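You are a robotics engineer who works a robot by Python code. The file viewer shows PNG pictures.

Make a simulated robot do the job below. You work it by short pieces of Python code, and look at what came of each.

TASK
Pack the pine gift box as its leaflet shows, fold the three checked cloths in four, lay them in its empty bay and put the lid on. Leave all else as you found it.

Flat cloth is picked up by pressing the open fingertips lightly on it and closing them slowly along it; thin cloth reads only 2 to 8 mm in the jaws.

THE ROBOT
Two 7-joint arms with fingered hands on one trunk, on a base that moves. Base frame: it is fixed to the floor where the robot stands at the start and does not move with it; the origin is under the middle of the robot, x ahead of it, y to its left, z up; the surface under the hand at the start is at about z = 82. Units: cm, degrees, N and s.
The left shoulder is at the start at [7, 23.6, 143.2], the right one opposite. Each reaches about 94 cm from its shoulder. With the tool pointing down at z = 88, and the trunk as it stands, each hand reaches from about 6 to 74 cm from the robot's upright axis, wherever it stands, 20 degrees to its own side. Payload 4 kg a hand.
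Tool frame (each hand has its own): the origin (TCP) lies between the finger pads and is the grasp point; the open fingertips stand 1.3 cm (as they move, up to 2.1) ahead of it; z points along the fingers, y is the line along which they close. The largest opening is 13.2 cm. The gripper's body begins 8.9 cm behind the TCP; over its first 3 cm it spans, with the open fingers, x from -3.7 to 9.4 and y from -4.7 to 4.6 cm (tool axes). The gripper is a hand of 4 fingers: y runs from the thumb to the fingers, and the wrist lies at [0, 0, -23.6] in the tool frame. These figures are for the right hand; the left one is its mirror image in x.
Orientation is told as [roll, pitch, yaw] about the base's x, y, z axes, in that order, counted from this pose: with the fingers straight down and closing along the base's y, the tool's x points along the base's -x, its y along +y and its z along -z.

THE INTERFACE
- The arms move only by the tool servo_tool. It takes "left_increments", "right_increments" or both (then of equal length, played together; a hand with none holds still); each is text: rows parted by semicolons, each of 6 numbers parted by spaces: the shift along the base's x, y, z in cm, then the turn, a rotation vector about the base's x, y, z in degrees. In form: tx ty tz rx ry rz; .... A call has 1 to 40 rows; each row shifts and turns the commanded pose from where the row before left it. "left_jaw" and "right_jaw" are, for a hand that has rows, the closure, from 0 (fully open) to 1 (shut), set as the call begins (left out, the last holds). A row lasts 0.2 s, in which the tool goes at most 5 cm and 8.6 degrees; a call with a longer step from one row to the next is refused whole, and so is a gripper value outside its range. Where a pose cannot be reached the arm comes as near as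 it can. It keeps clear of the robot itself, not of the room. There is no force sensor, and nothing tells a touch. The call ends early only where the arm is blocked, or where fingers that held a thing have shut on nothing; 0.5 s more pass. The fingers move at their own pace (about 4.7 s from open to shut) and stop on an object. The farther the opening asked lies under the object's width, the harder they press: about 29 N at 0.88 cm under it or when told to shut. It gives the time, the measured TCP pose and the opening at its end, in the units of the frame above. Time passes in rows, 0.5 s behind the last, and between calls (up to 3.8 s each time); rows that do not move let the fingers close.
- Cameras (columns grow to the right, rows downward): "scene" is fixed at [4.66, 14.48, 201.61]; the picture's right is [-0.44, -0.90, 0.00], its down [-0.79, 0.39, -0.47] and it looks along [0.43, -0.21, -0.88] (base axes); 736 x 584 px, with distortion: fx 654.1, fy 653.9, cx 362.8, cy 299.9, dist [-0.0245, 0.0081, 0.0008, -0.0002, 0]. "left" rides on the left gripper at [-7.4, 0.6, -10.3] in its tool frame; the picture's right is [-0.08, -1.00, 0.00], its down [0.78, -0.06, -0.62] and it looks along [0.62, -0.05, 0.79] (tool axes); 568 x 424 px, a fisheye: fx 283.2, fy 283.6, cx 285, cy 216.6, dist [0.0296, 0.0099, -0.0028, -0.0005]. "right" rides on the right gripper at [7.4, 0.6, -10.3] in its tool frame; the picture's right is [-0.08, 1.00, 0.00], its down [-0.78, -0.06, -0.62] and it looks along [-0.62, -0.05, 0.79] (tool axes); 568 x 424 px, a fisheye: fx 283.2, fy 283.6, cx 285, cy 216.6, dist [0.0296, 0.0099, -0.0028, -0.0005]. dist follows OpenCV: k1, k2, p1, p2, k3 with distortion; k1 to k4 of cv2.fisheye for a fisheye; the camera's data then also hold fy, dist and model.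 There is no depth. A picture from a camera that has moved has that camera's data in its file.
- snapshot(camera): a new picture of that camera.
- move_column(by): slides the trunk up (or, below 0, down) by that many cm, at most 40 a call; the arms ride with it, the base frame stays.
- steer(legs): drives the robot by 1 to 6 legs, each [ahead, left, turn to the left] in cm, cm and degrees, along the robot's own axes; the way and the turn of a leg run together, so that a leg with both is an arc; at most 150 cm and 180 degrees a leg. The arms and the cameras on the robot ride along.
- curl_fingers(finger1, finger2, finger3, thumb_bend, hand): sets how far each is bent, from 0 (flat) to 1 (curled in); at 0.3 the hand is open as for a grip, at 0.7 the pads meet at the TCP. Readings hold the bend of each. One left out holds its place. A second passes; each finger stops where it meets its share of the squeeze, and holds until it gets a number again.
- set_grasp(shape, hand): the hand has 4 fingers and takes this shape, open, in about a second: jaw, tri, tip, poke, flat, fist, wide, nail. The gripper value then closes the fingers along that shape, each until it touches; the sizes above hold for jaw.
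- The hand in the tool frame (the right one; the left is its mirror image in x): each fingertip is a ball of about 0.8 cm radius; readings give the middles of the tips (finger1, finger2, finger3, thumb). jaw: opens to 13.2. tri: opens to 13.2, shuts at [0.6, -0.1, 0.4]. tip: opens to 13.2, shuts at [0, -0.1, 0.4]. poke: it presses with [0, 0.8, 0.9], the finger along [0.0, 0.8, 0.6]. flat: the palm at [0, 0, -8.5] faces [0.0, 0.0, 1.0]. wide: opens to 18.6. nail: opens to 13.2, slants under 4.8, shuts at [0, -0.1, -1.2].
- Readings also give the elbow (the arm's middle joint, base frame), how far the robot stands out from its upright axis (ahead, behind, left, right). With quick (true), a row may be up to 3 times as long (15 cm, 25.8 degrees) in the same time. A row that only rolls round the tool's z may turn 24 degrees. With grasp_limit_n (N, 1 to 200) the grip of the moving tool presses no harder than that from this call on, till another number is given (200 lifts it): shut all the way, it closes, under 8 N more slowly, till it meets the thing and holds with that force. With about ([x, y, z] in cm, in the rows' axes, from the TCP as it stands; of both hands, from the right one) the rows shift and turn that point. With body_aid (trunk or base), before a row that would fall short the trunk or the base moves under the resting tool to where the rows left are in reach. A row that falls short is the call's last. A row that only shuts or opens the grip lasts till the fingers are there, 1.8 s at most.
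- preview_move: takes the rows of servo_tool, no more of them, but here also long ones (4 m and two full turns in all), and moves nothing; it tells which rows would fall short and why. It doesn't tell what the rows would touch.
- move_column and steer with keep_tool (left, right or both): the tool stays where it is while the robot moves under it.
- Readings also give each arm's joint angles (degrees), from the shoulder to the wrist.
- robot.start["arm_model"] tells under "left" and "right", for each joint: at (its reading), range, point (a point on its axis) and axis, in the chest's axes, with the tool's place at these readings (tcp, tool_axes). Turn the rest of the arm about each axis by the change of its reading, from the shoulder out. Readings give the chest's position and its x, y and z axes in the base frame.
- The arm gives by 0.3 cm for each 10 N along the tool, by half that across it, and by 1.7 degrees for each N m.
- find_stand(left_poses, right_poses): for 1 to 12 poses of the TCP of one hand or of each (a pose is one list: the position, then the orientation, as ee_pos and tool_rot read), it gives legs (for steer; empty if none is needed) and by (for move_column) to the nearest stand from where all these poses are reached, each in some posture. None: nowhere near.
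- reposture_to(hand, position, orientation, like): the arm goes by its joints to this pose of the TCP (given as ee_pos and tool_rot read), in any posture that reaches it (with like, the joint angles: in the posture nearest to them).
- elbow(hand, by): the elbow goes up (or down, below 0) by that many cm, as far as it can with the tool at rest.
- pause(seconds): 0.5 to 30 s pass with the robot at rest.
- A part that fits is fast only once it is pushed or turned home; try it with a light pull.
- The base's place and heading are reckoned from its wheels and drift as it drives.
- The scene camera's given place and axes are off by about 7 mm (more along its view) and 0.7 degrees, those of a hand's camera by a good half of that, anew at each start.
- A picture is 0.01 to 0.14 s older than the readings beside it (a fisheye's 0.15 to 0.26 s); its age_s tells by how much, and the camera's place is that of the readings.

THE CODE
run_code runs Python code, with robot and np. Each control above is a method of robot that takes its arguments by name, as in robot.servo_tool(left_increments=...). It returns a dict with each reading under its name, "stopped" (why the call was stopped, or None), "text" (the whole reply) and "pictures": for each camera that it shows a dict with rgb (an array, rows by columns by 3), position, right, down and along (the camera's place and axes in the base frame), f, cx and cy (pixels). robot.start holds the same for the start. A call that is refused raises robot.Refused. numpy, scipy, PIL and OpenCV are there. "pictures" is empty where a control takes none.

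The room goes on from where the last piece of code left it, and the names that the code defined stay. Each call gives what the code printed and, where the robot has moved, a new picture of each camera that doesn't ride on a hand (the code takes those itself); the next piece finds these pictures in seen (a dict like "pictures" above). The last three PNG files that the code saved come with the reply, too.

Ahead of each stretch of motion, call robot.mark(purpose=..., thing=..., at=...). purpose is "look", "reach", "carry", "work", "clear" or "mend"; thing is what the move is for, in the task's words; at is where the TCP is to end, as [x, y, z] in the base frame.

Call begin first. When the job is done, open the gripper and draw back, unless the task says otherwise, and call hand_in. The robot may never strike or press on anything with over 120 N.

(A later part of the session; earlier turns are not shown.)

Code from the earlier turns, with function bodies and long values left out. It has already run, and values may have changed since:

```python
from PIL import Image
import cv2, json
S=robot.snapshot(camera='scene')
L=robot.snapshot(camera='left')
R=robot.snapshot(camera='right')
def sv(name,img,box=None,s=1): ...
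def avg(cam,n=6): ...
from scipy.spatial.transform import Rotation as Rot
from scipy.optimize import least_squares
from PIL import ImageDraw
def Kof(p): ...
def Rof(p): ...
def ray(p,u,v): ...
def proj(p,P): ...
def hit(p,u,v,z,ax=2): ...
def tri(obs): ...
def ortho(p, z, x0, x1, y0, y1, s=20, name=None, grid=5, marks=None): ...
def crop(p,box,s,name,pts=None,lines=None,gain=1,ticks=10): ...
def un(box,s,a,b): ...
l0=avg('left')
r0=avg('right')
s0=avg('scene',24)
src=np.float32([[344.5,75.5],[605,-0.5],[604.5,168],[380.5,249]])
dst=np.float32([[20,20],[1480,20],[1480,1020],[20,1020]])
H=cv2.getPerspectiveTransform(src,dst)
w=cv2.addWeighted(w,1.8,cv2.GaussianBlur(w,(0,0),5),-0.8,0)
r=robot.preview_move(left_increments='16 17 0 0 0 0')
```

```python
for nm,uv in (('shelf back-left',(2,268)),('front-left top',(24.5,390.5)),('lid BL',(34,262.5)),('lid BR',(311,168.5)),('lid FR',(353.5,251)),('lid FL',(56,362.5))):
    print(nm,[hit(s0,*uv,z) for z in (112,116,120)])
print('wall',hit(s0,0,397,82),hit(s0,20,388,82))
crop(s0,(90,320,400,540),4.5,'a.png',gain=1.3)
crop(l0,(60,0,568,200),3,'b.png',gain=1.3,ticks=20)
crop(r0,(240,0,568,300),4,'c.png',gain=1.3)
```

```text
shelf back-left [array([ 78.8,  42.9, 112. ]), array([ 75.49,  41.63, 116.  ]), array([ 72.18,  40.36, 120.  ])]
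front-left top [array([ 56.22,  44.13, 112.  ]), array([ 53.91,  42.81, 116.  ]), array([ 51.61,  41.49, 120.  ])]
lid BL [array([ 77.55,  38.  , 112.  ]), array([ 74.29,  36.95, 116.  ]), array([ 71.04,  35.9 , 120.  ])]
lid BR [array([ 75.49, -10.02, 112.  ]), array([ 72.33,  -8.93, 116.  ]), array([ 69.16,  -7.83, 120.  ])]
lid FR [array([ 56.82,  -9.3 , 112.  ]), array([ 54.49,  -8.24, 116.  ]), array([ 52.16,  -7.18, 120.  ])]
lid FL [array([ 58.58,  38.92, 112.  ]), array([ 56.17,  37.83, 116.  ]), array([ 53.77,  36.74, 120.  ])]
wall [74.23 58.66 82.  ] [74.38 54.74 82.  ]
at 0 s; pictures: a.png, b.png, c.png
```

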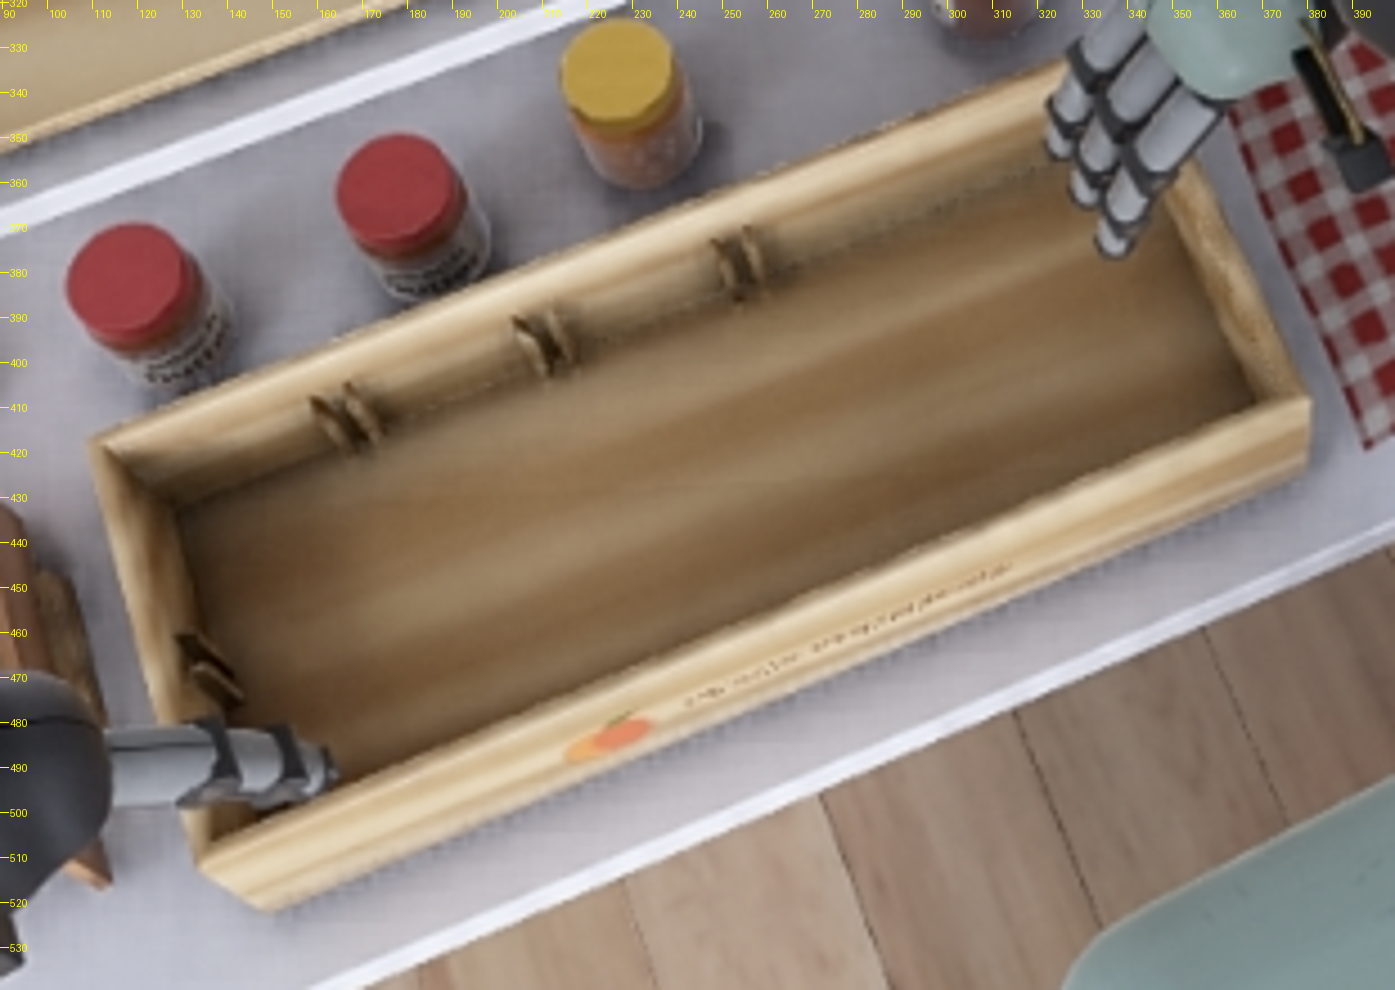

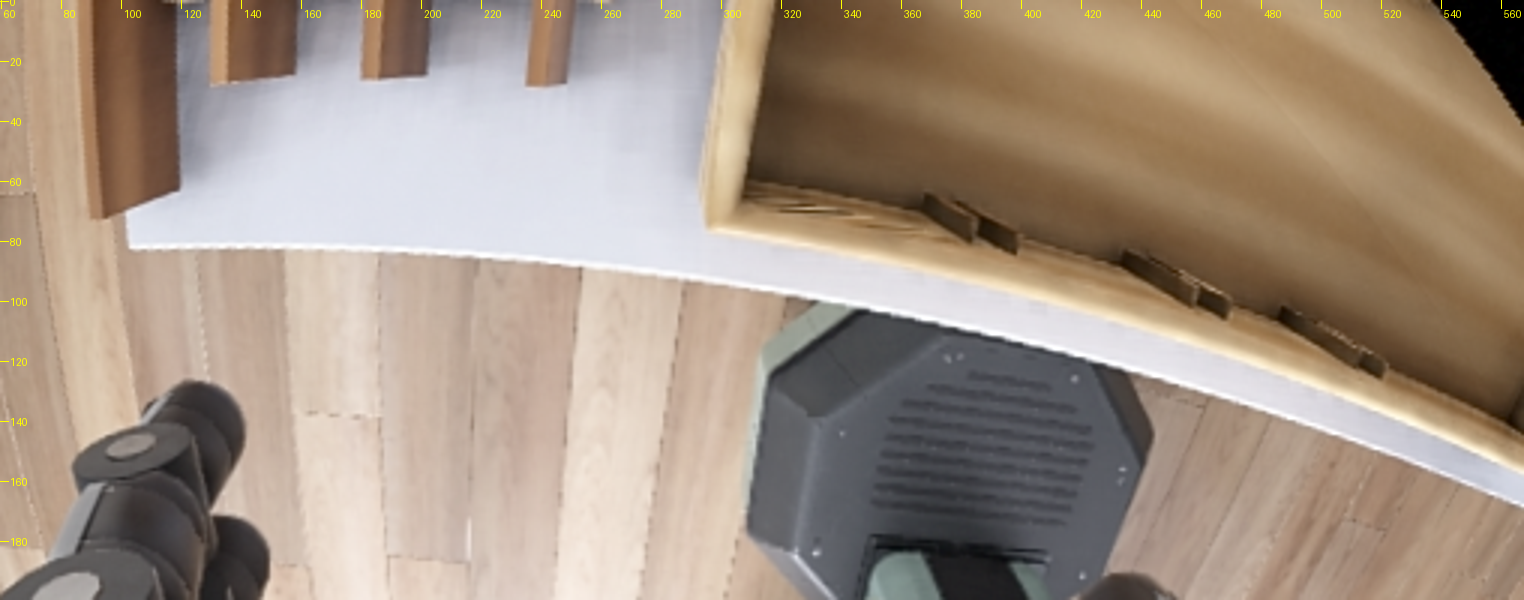

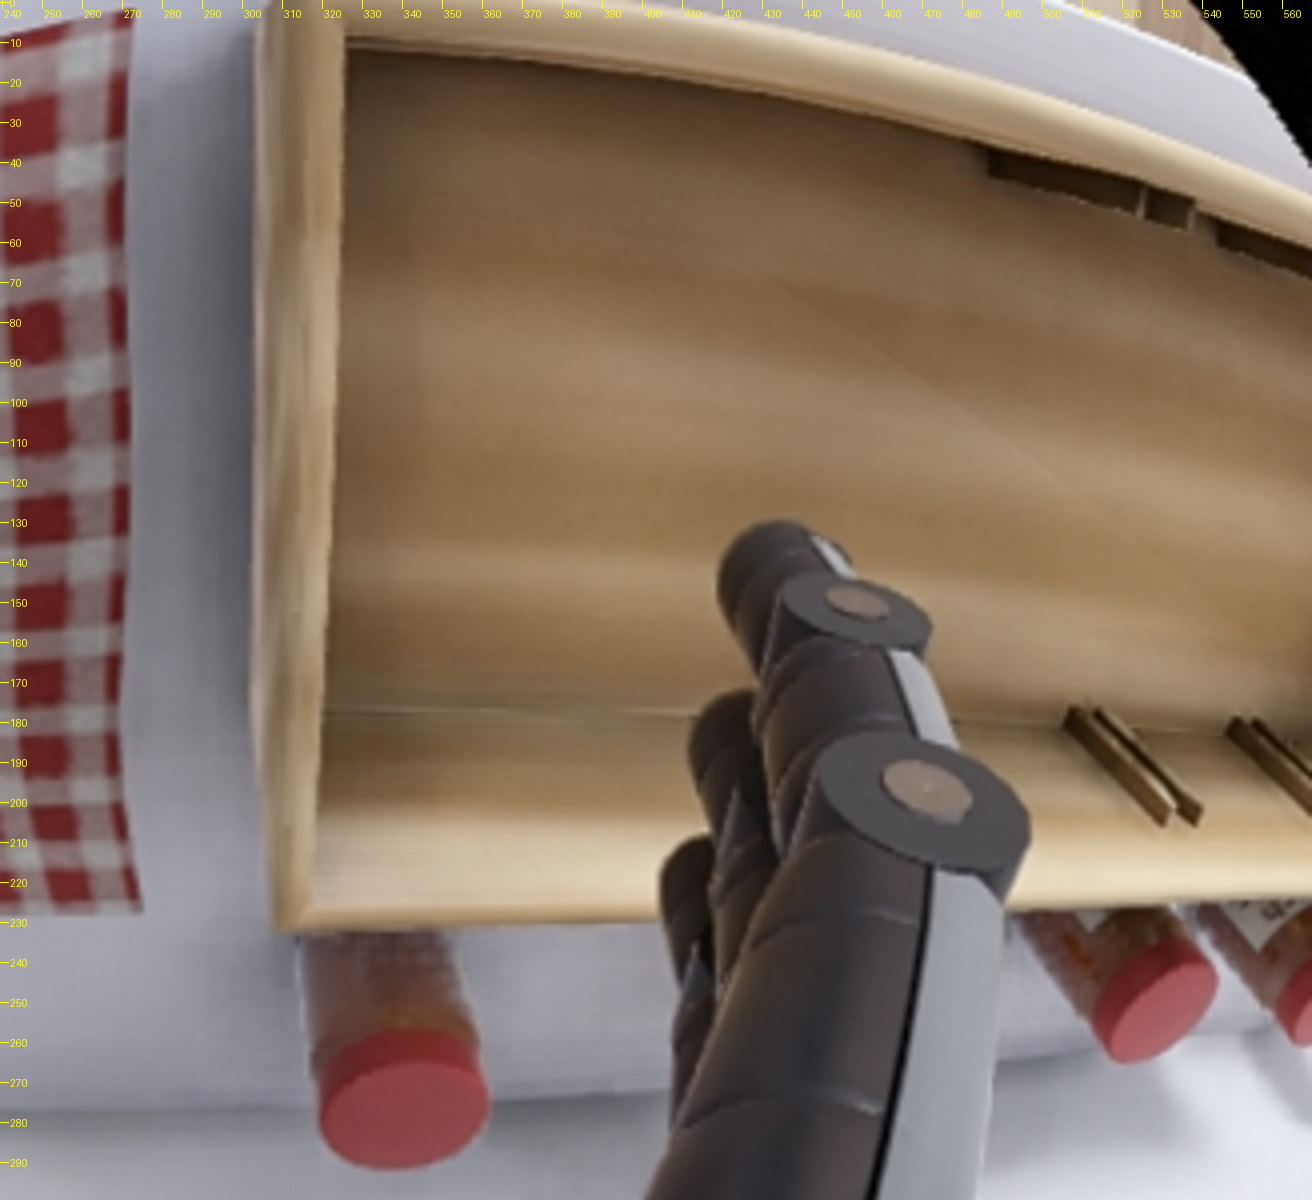

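```python
AM=robot.start['arm_model']
R0=np.diag([-1.,1,-1])
def RM(r,p,y): return Rot.from_euler('xyz',[r,p,y],degrees=True).as_matrix()@R0
def RPY(Rm): return Rot.from_matrix(Rm@R0).as_euler('xyz',degrees=True)
def rv(v): return Rot.from_rotvec(np.array(v,float),degrees=True).as_matrix()
ST=dict(robot.start)
def chest(st=None):
    st=st or ST; return np.array(st['chest position'],float),np.array(st['chest axes'],float).T
def fk(h,q,ch=None):
    m=AM[h]; Rr=np.eye(3); t=np.zeros(3); pts=[]; axs=[]
    for i in range(7):
        a=np.array(m['axis'][i]); a=a/np.linalg.norm(a); p=np.array(m['point'][i])
        pts.append(Rr@p+t); axs.append(Rr@a)
        Ri=rv(a*(q[i]-m['at'][i])); t=Rr@(p-Ri@p)+t; Rr=Rr@Ri
    c,C=ch or chest()
    return C@(Rr@np.array(m['tcp'])+t)+c, C@Rr@np.array(m['tool_axes']).T, np.array(pts)@C.T+c, np.array(axs)@C.T
for h in ('left','right'):
    P,Rm,pts,ax=fk(h,ST[h+'_joint angles']); print(P,RPY(Rm)); print(pts)
def ik(h,P,Rm,q0,ch=None,w=0.002,qn=None):
    rg=np.array(AM[h]['range']); q0=np.clip(np.array(q0,float),rg[:,0]+.5,rg[:,1]-.5); qn=q0 if qn is None else qn
    def f(q):
        p,r,_,_=fk(h,q,ch)
        return np.r_[p-P,Rot.from_matrix(r@Rm.T).as_rotvec()*30,w*(q-qn)]
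    s=least_squares(f,q0,bounds=(rg[:,0],rg[:,1]),max_nfev=60)
    return s.x,np.linalg.norm(s.fun[:6])
def pose(h,st=None):
    st=st or ST; return np.array(st[h+'_ee_pos'],float),RM(*st[h+'_tool_rot'])
def allik(h,P,Rm,n=12,ch=None):
    rg=np.array(AM[h]['range']); rs=np.random.RandomState(0); out=[]
    for i in range(n):
        q,e=ik(h,np.array(P,float),Rm,rs.uniform(rg[:,0],rg[:,1]),ch,w=0.004,qn=rg.mean(1))
        if e<0.3 and not any(np.abs(q-o).max()<8 for o in out): out.append(q)
    for q in out: print(np.round(q),'elbow',fk(h,q,ch)[2][3])
    return out
for P,o in (([54,60,88],(0,0,-3)),([50,26,88],(0,0,-93)),([50,26,88],(0,0,87)),([54,60,88],(0,0,177))):
    print(P,o); allik('left',P,RM(*o))
```

```text
[ 38.26  40.39 104.92] [ 0.08 -0.48 -0.19]
[[  7.    16.25 143.18]
 [  7.    23.57 143.18]
 [ 10.49  32.49 147.3 ]
 [ 21.24  53.06 155.21]
 [ 37.87  40.24 136.4 ]
 [ 38.05  40.36 128.55]
 [ 38.1   40.37 123.05]]
[47.94 -7.49 98.61] [ 0.15 -0.46  0.16]
[[  7.   -16.21 143.18]
 [  7.   -23.53 143.18]
 [  8.78 -22.31 132.99]
 [ 15.87 -18.55 109.82]
 [ 41.36 -10.61 118.88]
 [ 47.75  -7.54 122.25]
 [ 47.79  -7.53 116.75]]
[54, 60, 88] (0, 0, -3)
[ 44.  20.  35.  33.  47. -75.   3.] elbow [ 30.97  37.06 121.71]
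[  79.   44. -147.   41.  -32.   35. -160.] elbow [ 32.4   46.27 135.65]
[ 37.  20.  31.  42.  30. -82.  21.] elbow [ 28.4   37.1  119.18]
[50, 26, 88] (0, 0, -93)
[  7.   1.   2.  92.   3. -99.  -8.] elbow [ 14.15  24.13 109.04]
[50, 26, 88] (0, 0, 87)
[ 49.  41. -68.  82. -77. -29. -61.] elbow [ 29.    43.96 125.36]
[  15.   10.  -21.   83.   73. -105.  122.] elbow [ 18.74  28.24 110.66]
[ 92. -23. 143.  90.  38.   1.  20.] elbow [ 39.78  11.73 141.57]
[  15.   -7.   26.   84.  -70. -104. -137.] elbow [ 18.79  20.45 110.49]
[54, 60, 88] (0, 0, 177)
[  67.   41. -110.   22.  -58.   24.  -12.] elbow [ 32.43  44.15 131.06]
[ 58.  24.  56.  13.  60. -48. 163.] elbow [ 33.79  40.31 128.38]
[ 76.  29. 147.  34.  47.  30.  95.] elbow [ 34.92  42.09 133.46]
[ 50.  40. -11.  14. -60. -50. -65.] elbow [ 29.63  45.41 128.07]
at 0 s; pictures: none, as the robot has not moved
```

```python
from scipy.spatial.transform import Slerp
from scipy.interpolate import CubicSpline, PchipInterpolator
CMD={h:pose(h) for h in ('left','right')}
LOG=[]; PICS={}
def upd(r):
    for k,v in r.items():
        if k not in ('pictures','text'): ST[k]=v
    return r
def path(h,wps,v=3.5,w=7.0,n=None,blend=3.0,start=None):
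    """waypoints [(pos,R or None)] -> list of poses, corners rounded, eased in and out"""
    P0,Rr=start or CMD[h]; Ps=[np.array(P0,float)]; Rs=[Rr]
    for wp in wps:
        Ps.append(np.array(wp[0],float)); Rs.append(Rs[-1] if wp[1] is None else wp[1])
    vs=[(wp[2] if len(wp)>2 else v) for wp in wps]
    d=[max(np.linalg.norm(Ps[i+1]-Ps[i])/vs[i],np.degrees(Rot.from_matrix(Rs[i+1]@Rs[i].T).magnitude())/w,1e-3) for i in range(len(wps))]
    T=np.r_[0,np.cumsum(d)]; sl=Slerp(T,Rot.from_matrix(np.array(Rs))); Ps=np.array(Ps)
    # box filter in time rounds the corners and eases the ends
    k=blend; N=int(np.ceil(T[-1]+k-1e-6)) if n is None else n
    out=[]
    for i in range(1,N+1):
        t=i*(T[-1]+k)/N; ts=np.clip(t-k*(np.arange(11)+.5)/11,0,T[-1]) if i<N else np.array([T[-1]])
        p=np.array([np.interp(ts,T,Ps[:,j]).mean() for j in range(3)]); out.append((p,sl(ts).mean().as_matrix()))
    return out
def rows_of(start,poses):
    p,Rr=start; out=[]
    for q,Q in poses:
        out.append(np.r_[q-p,Rot.from_matrix(Q@Rr.T).as_rotvec(degrees=True)]); p,Rr=q,Q
    return out
def txt(rows): return '; '.join(' '.join('%.4f'%x for x in r) for r in rows)
def show(r=None):
    for h in ('left','right'):
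        P,Rm=pose(h); print(h,P,ST[h+'_tool_rot'],'open',ST[h+'_opening'],'err',P-CMD[h][0],round(np.degrees(Rot.from_matrix(Rm@CMD[h][1].T).magnitude()),1),'q',ST[h+'_joint angles'],'elb',ST[h+'_elbow'])
    print('t',ST['clock'],'base',ST['robot x, y, heading'],'chest',ST['chest position'],'stopped',ST['stopped'])
def run(left=None,right=None,lj=None,rj=None,quiet=False,**kw):
    """left/right: lists of poses"""
    ps={h:list(p) for h,p in (('left',left),('right',right)) if p}
    N=max(len(p) for p in ps.values())
    for h in ps: ps[h]+= [ps[h][-1]]*(N-len(ps[h]))
    for a in range(0,N,40):
        args=dict(kw)
        for h in ps: args[h+'_increments']=txt(rows_of(CMD[h],ps[h][a:a+40]))
        if a==0:
            if lj is not None: args['left_jaw']=lj
            if rj is not None: args['right_jaw']=rj
        r=upd(robot.servo_tool(**args)); LOG.append(r['text'])
        for h in ps: CMD[h]=ps[h][a:a+40][-1]
        if r['stopped'] or 'short' in r['text']:
            print('!!',r['text']); 
            for h in ps: CMD[h]=pose(h)
            break
    if not quiet: show()
    return r
def prev(left=None,right=None):
    args={h+'_increments':txt(rows_of(CMD[h],p[:40])) for h,p in (('left',left),('right',right)) if p}
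    print(robot.preview_move(**args)['text'])
def hold(h,n): return [CMD[h]]*n
def snap(cam,name,n=4):
    p=avg(cam,n); p['cam']=cam
    if cam!='scene': p['tool']=pose(cam); p['tips']=np.array(ST[cam+'_fingertips'])
    PICS[name]=p; return p
for p,c,nm in ((l0,'left','l0'),(r0,'right','r0'),(s0,'scene','s0')):
    p['cam']=c; PICS[nm]=p
    if c!='scene': p['tool']=pose(c); p['tips']=np.array(ST[c+'_fingertips'])
pl=path('left',[([54,58,103],RM(0,-20,-3))])
prev(left=pl)
robot.mark(purpose='reach',thing='dividers in their rack',at=[54,58,103])
r=run(left=pl); print(r['text'])
l1=snap('left','l1'); crop(l1,(0,0,568,424),2.5,'a.png',gain=1.2,ticks=20)
```

```text
every row is in reach
left fingertips at the last pose, as now bent (base frame): [[56.6, 65.2, 103.5], [54.4, 65.3, 102.7], [52.3, 65.4, 101.9], [53.6, 50.3, 102.7]]
left [ 53.91  57.9  103.2 ] [-0.1, -20.0, -2.9] open 13.18 err [-0.09 -0.1   0.2 ] 0.1 q [-49.4, 116.7, 5.1, 88.4, -23.3, 11.5, -158.1] elb [21.12, 54.39, 151.19]
right [48.17 -7.38 98.43] [0.0, -0.3, 0.2] open 13.2 err [-0.03 -0.02 -0.02] 0.1 q [9.8, -6.6, -17.4, 103.7, -7.9, -114.9, -64.7] elb [15.8, -18.6, 109.8]
t 3.3 base [0.31, 0.0, 0.1] chest [0.38, 0.3, 143.18] stopped None
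clock: 3.3
left_ee_pos: [53.91, 57.9, 103.2]
left_tool_rot: [-0.1, -20.0, -2.9]
left_opening: 13.18
left_shape: jaw
left_bend: [0.3, 0.3, 0.3, 0.3]
left_fingertips: [[-2.33, 7.37, 0.45], [-0.03, 7.29, 0.45], [2.27, 7.46, 0.53], [-0.03, -7.59, 0.5]]
left_joint angles: [-49.4, 116.7, 5.1, 88.4, -23.3, 11.5, -158.1]
left_elbow: [21.12, 54.39, 151.19]
right_ee_pos: [48.17, -7.38, 98.43]
right_tool_rot: [0.0, -0.3, 0.2]
right_opening: 13.2
right_shape: jaw
right_bend: [0.3, 0.3, 0.3, 0.3]
right_fingertips: [[2.31, 7.38, 0.54], [0.06, 7.41, 0.47], [-2.24, 7.43, 0.55], [0.04, -7.54, 0.4]]
right_joint angles: [9.8, -6.6, -17.4, 103.7, -7.9, -114.9, -64.7]
right_elbow: [15.8, -18.6, 109.8]
left joints allow a turn about the tool's z of: [40.0, -340.0]
trunk travel left (down, up): [-91.1, 2.9]
robot x, y, heading: [0.31, 0.0, 0.1]
stands out: [59.0, 29.0, 66.0, 30.0]
chest position: [0.38, 0.3, 143.18]
chest axes: [[1.0, 0.0, -0.0026], [0.0, 1.0, -0.002], [0.0026, 0.002, 1.0]]
at 3 s; pictures: scene, a.png
```

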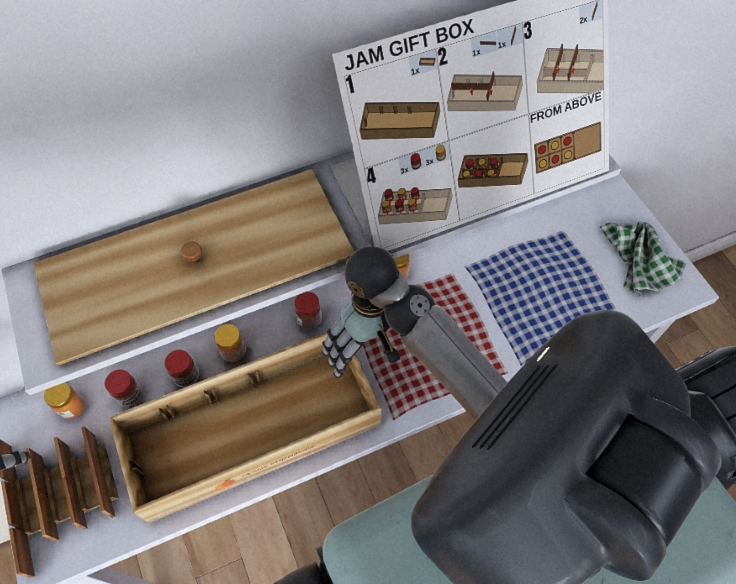

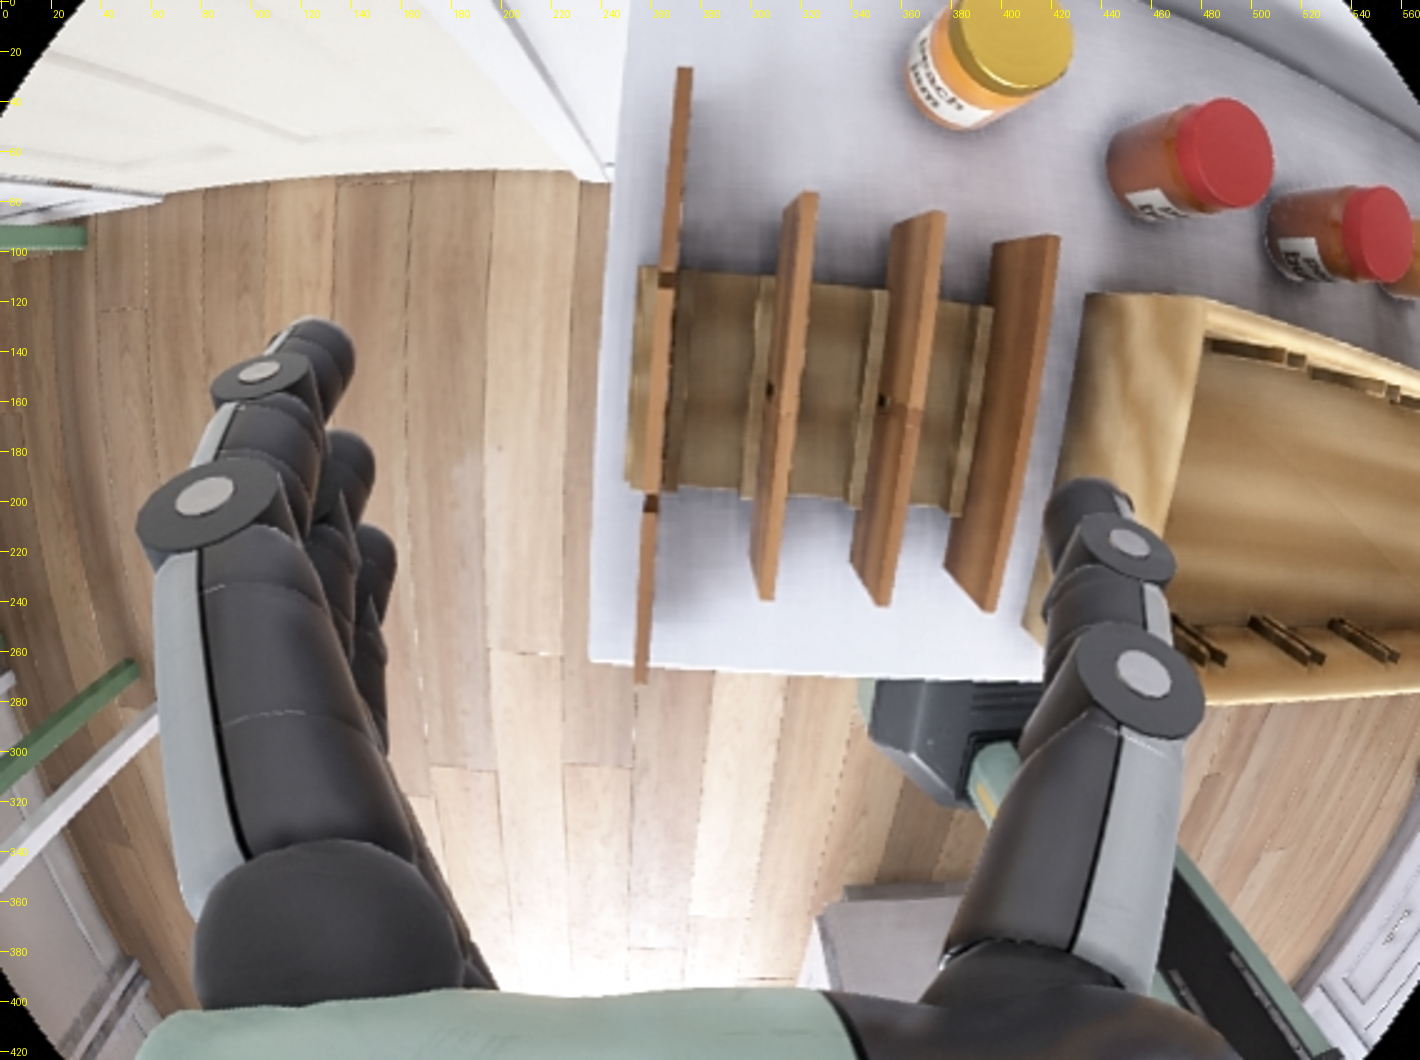

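```python
l1=snap('left','l1',8); s1=snap('scene','s1',12)
crop(s1,(0,410,170,584),8,'a.png',gain=1.4)
crop(l1,(225,10,445,290),5,'b.png',gain=1.1)
crop(l1,(400,90,568,300),6.5,'c.png',gain=1.2)
```

```text
at 3 s; pictures: a.png, b.png, c.png
```

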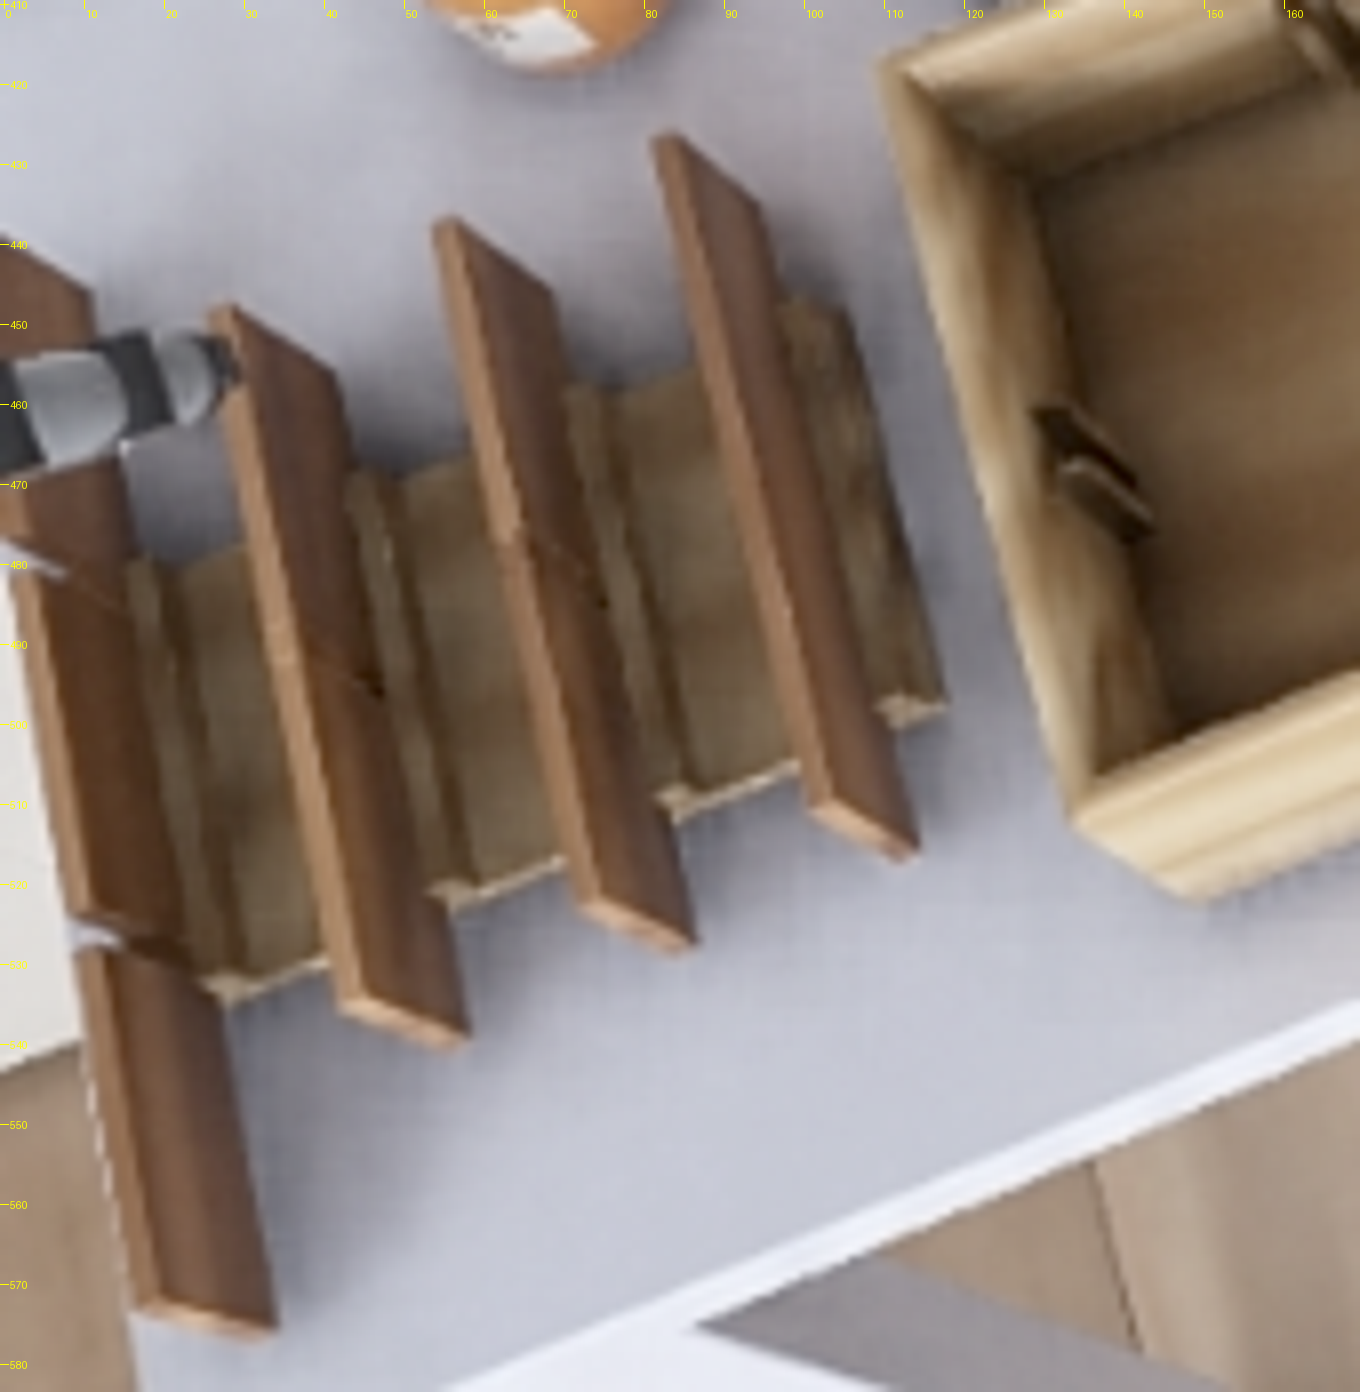

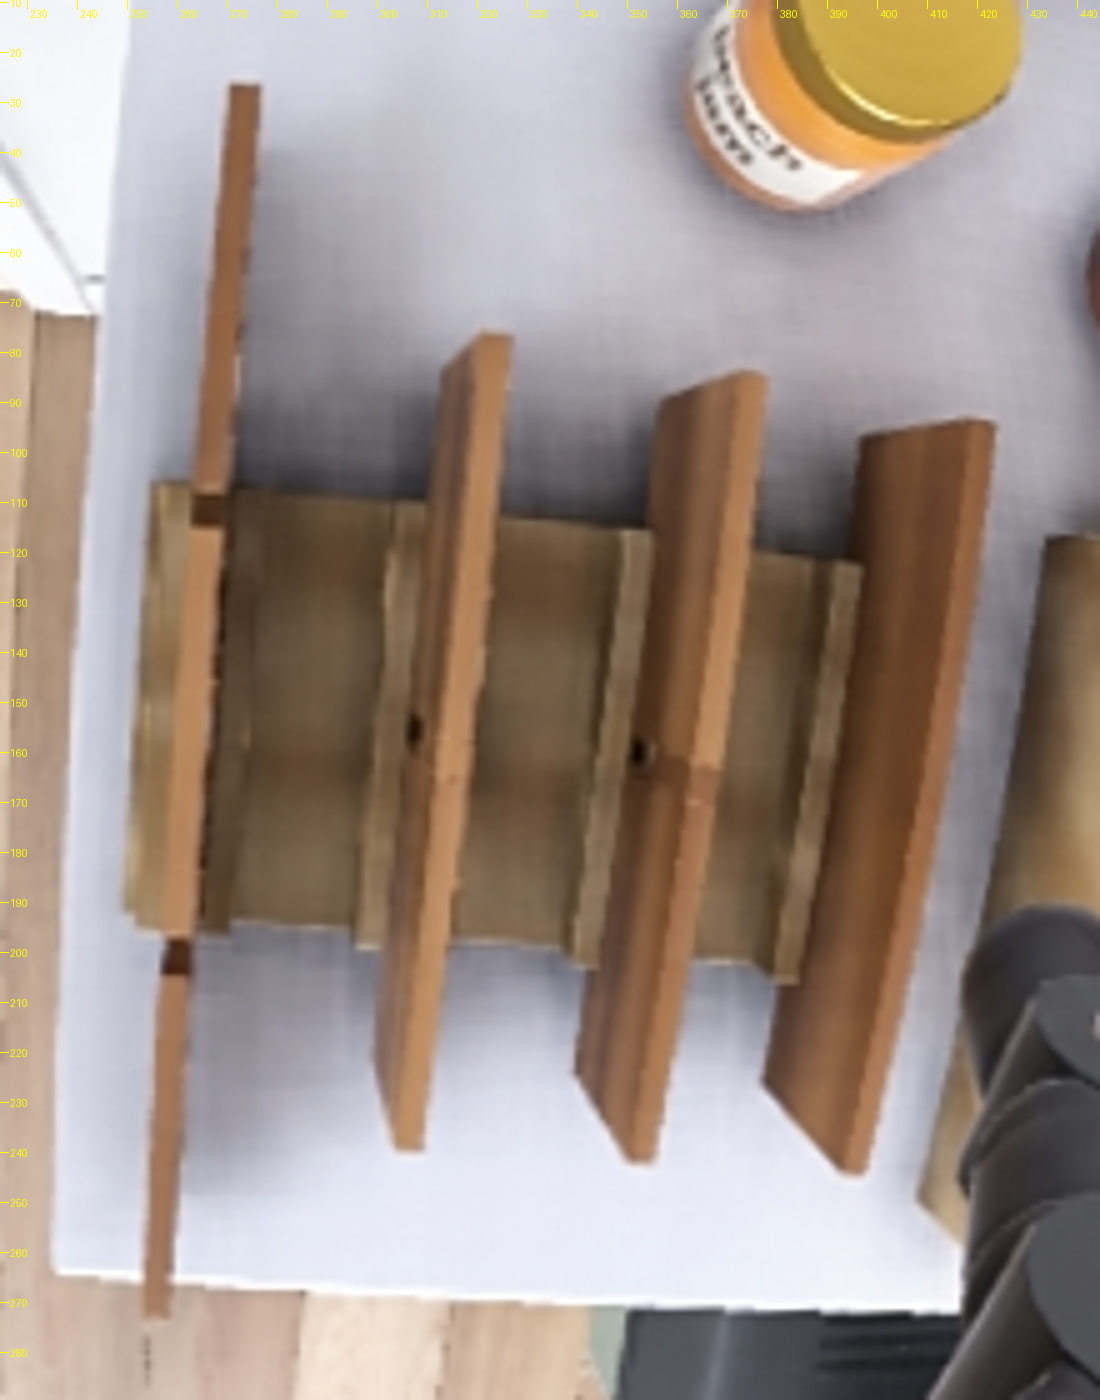

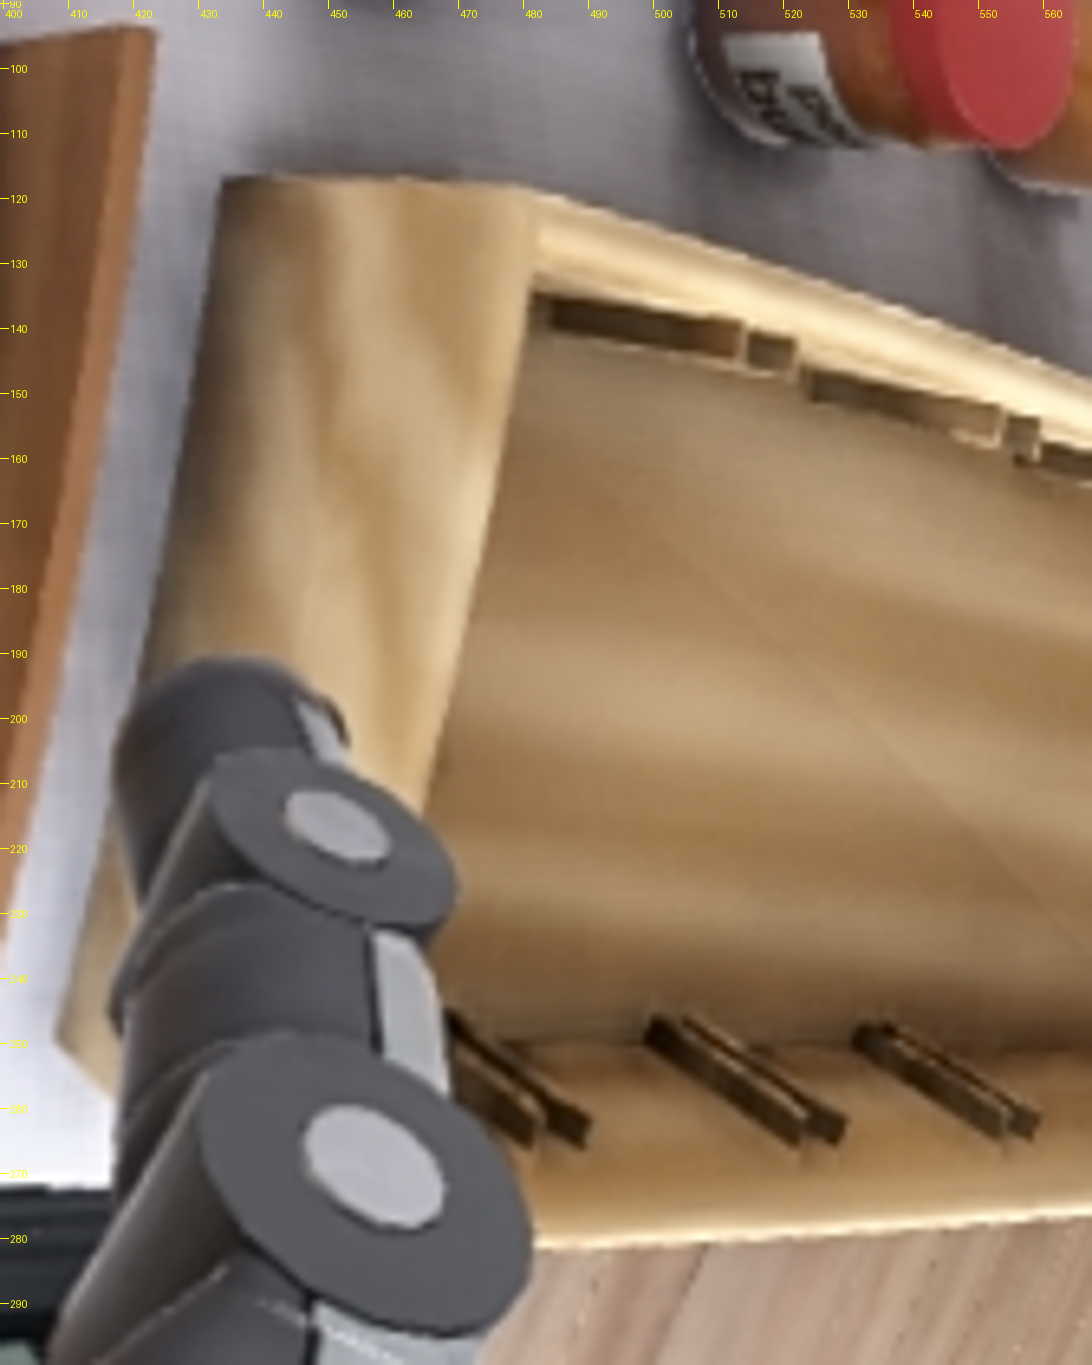

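```python
def tipoverlay(p,box,s,name,gain=1.6):
    P,Rm=p['tool']; lines=[]
    for t in p['tips']:
        c=P+Rm@t; d=c-p['position']; d/=np.linalg.norm(d); a=np.cross(d,[0,0,1.]); a/=np.linalg.norm(a); b=np.cross(d,a)
        th=np.linspace(0,2*np.pi,25); q=[c+0.8*(a*np.cos(x)+b*np.sin(x)) for x in th]
        lines+=[(q[i],q[i+1]) for i in range(24)]
    crop(p,box,s,name,lines=lines,gain=gain)
tipoverlay(l1,(90,115,180,270),6,'t1.png'); tipoverlay(l1,(400,150,490,305),6,'t2.png')
tipoverlay(r0,(395,115,485,270),6,'t3.png'); tipoverlay(r0,(90,150,180,305),6,'t4.png')
def cat(names,out):
    ims=[Image.open(n) for n in names]; W=sum(i.width for i in ims); Hh=max(i.height for i in ims); I=Image.new('RGB',(W,Hh)); x=0
    for i in ims: I.paste(i,(x,0)); x+=i.width
    I.save(out)
cat(['t1.png','t2.png'],'a.png'); cat(['t4.png','t3.png'],'b.png')
crop(s1,(300,290,420,430),8,'c.png',gain=1.4,pts=[r0['tool'][0]+r0['tool'][1]@t for t in r0['tips']])
```

```text
at 3 s; pictures: a.png, b.png, c.png
```

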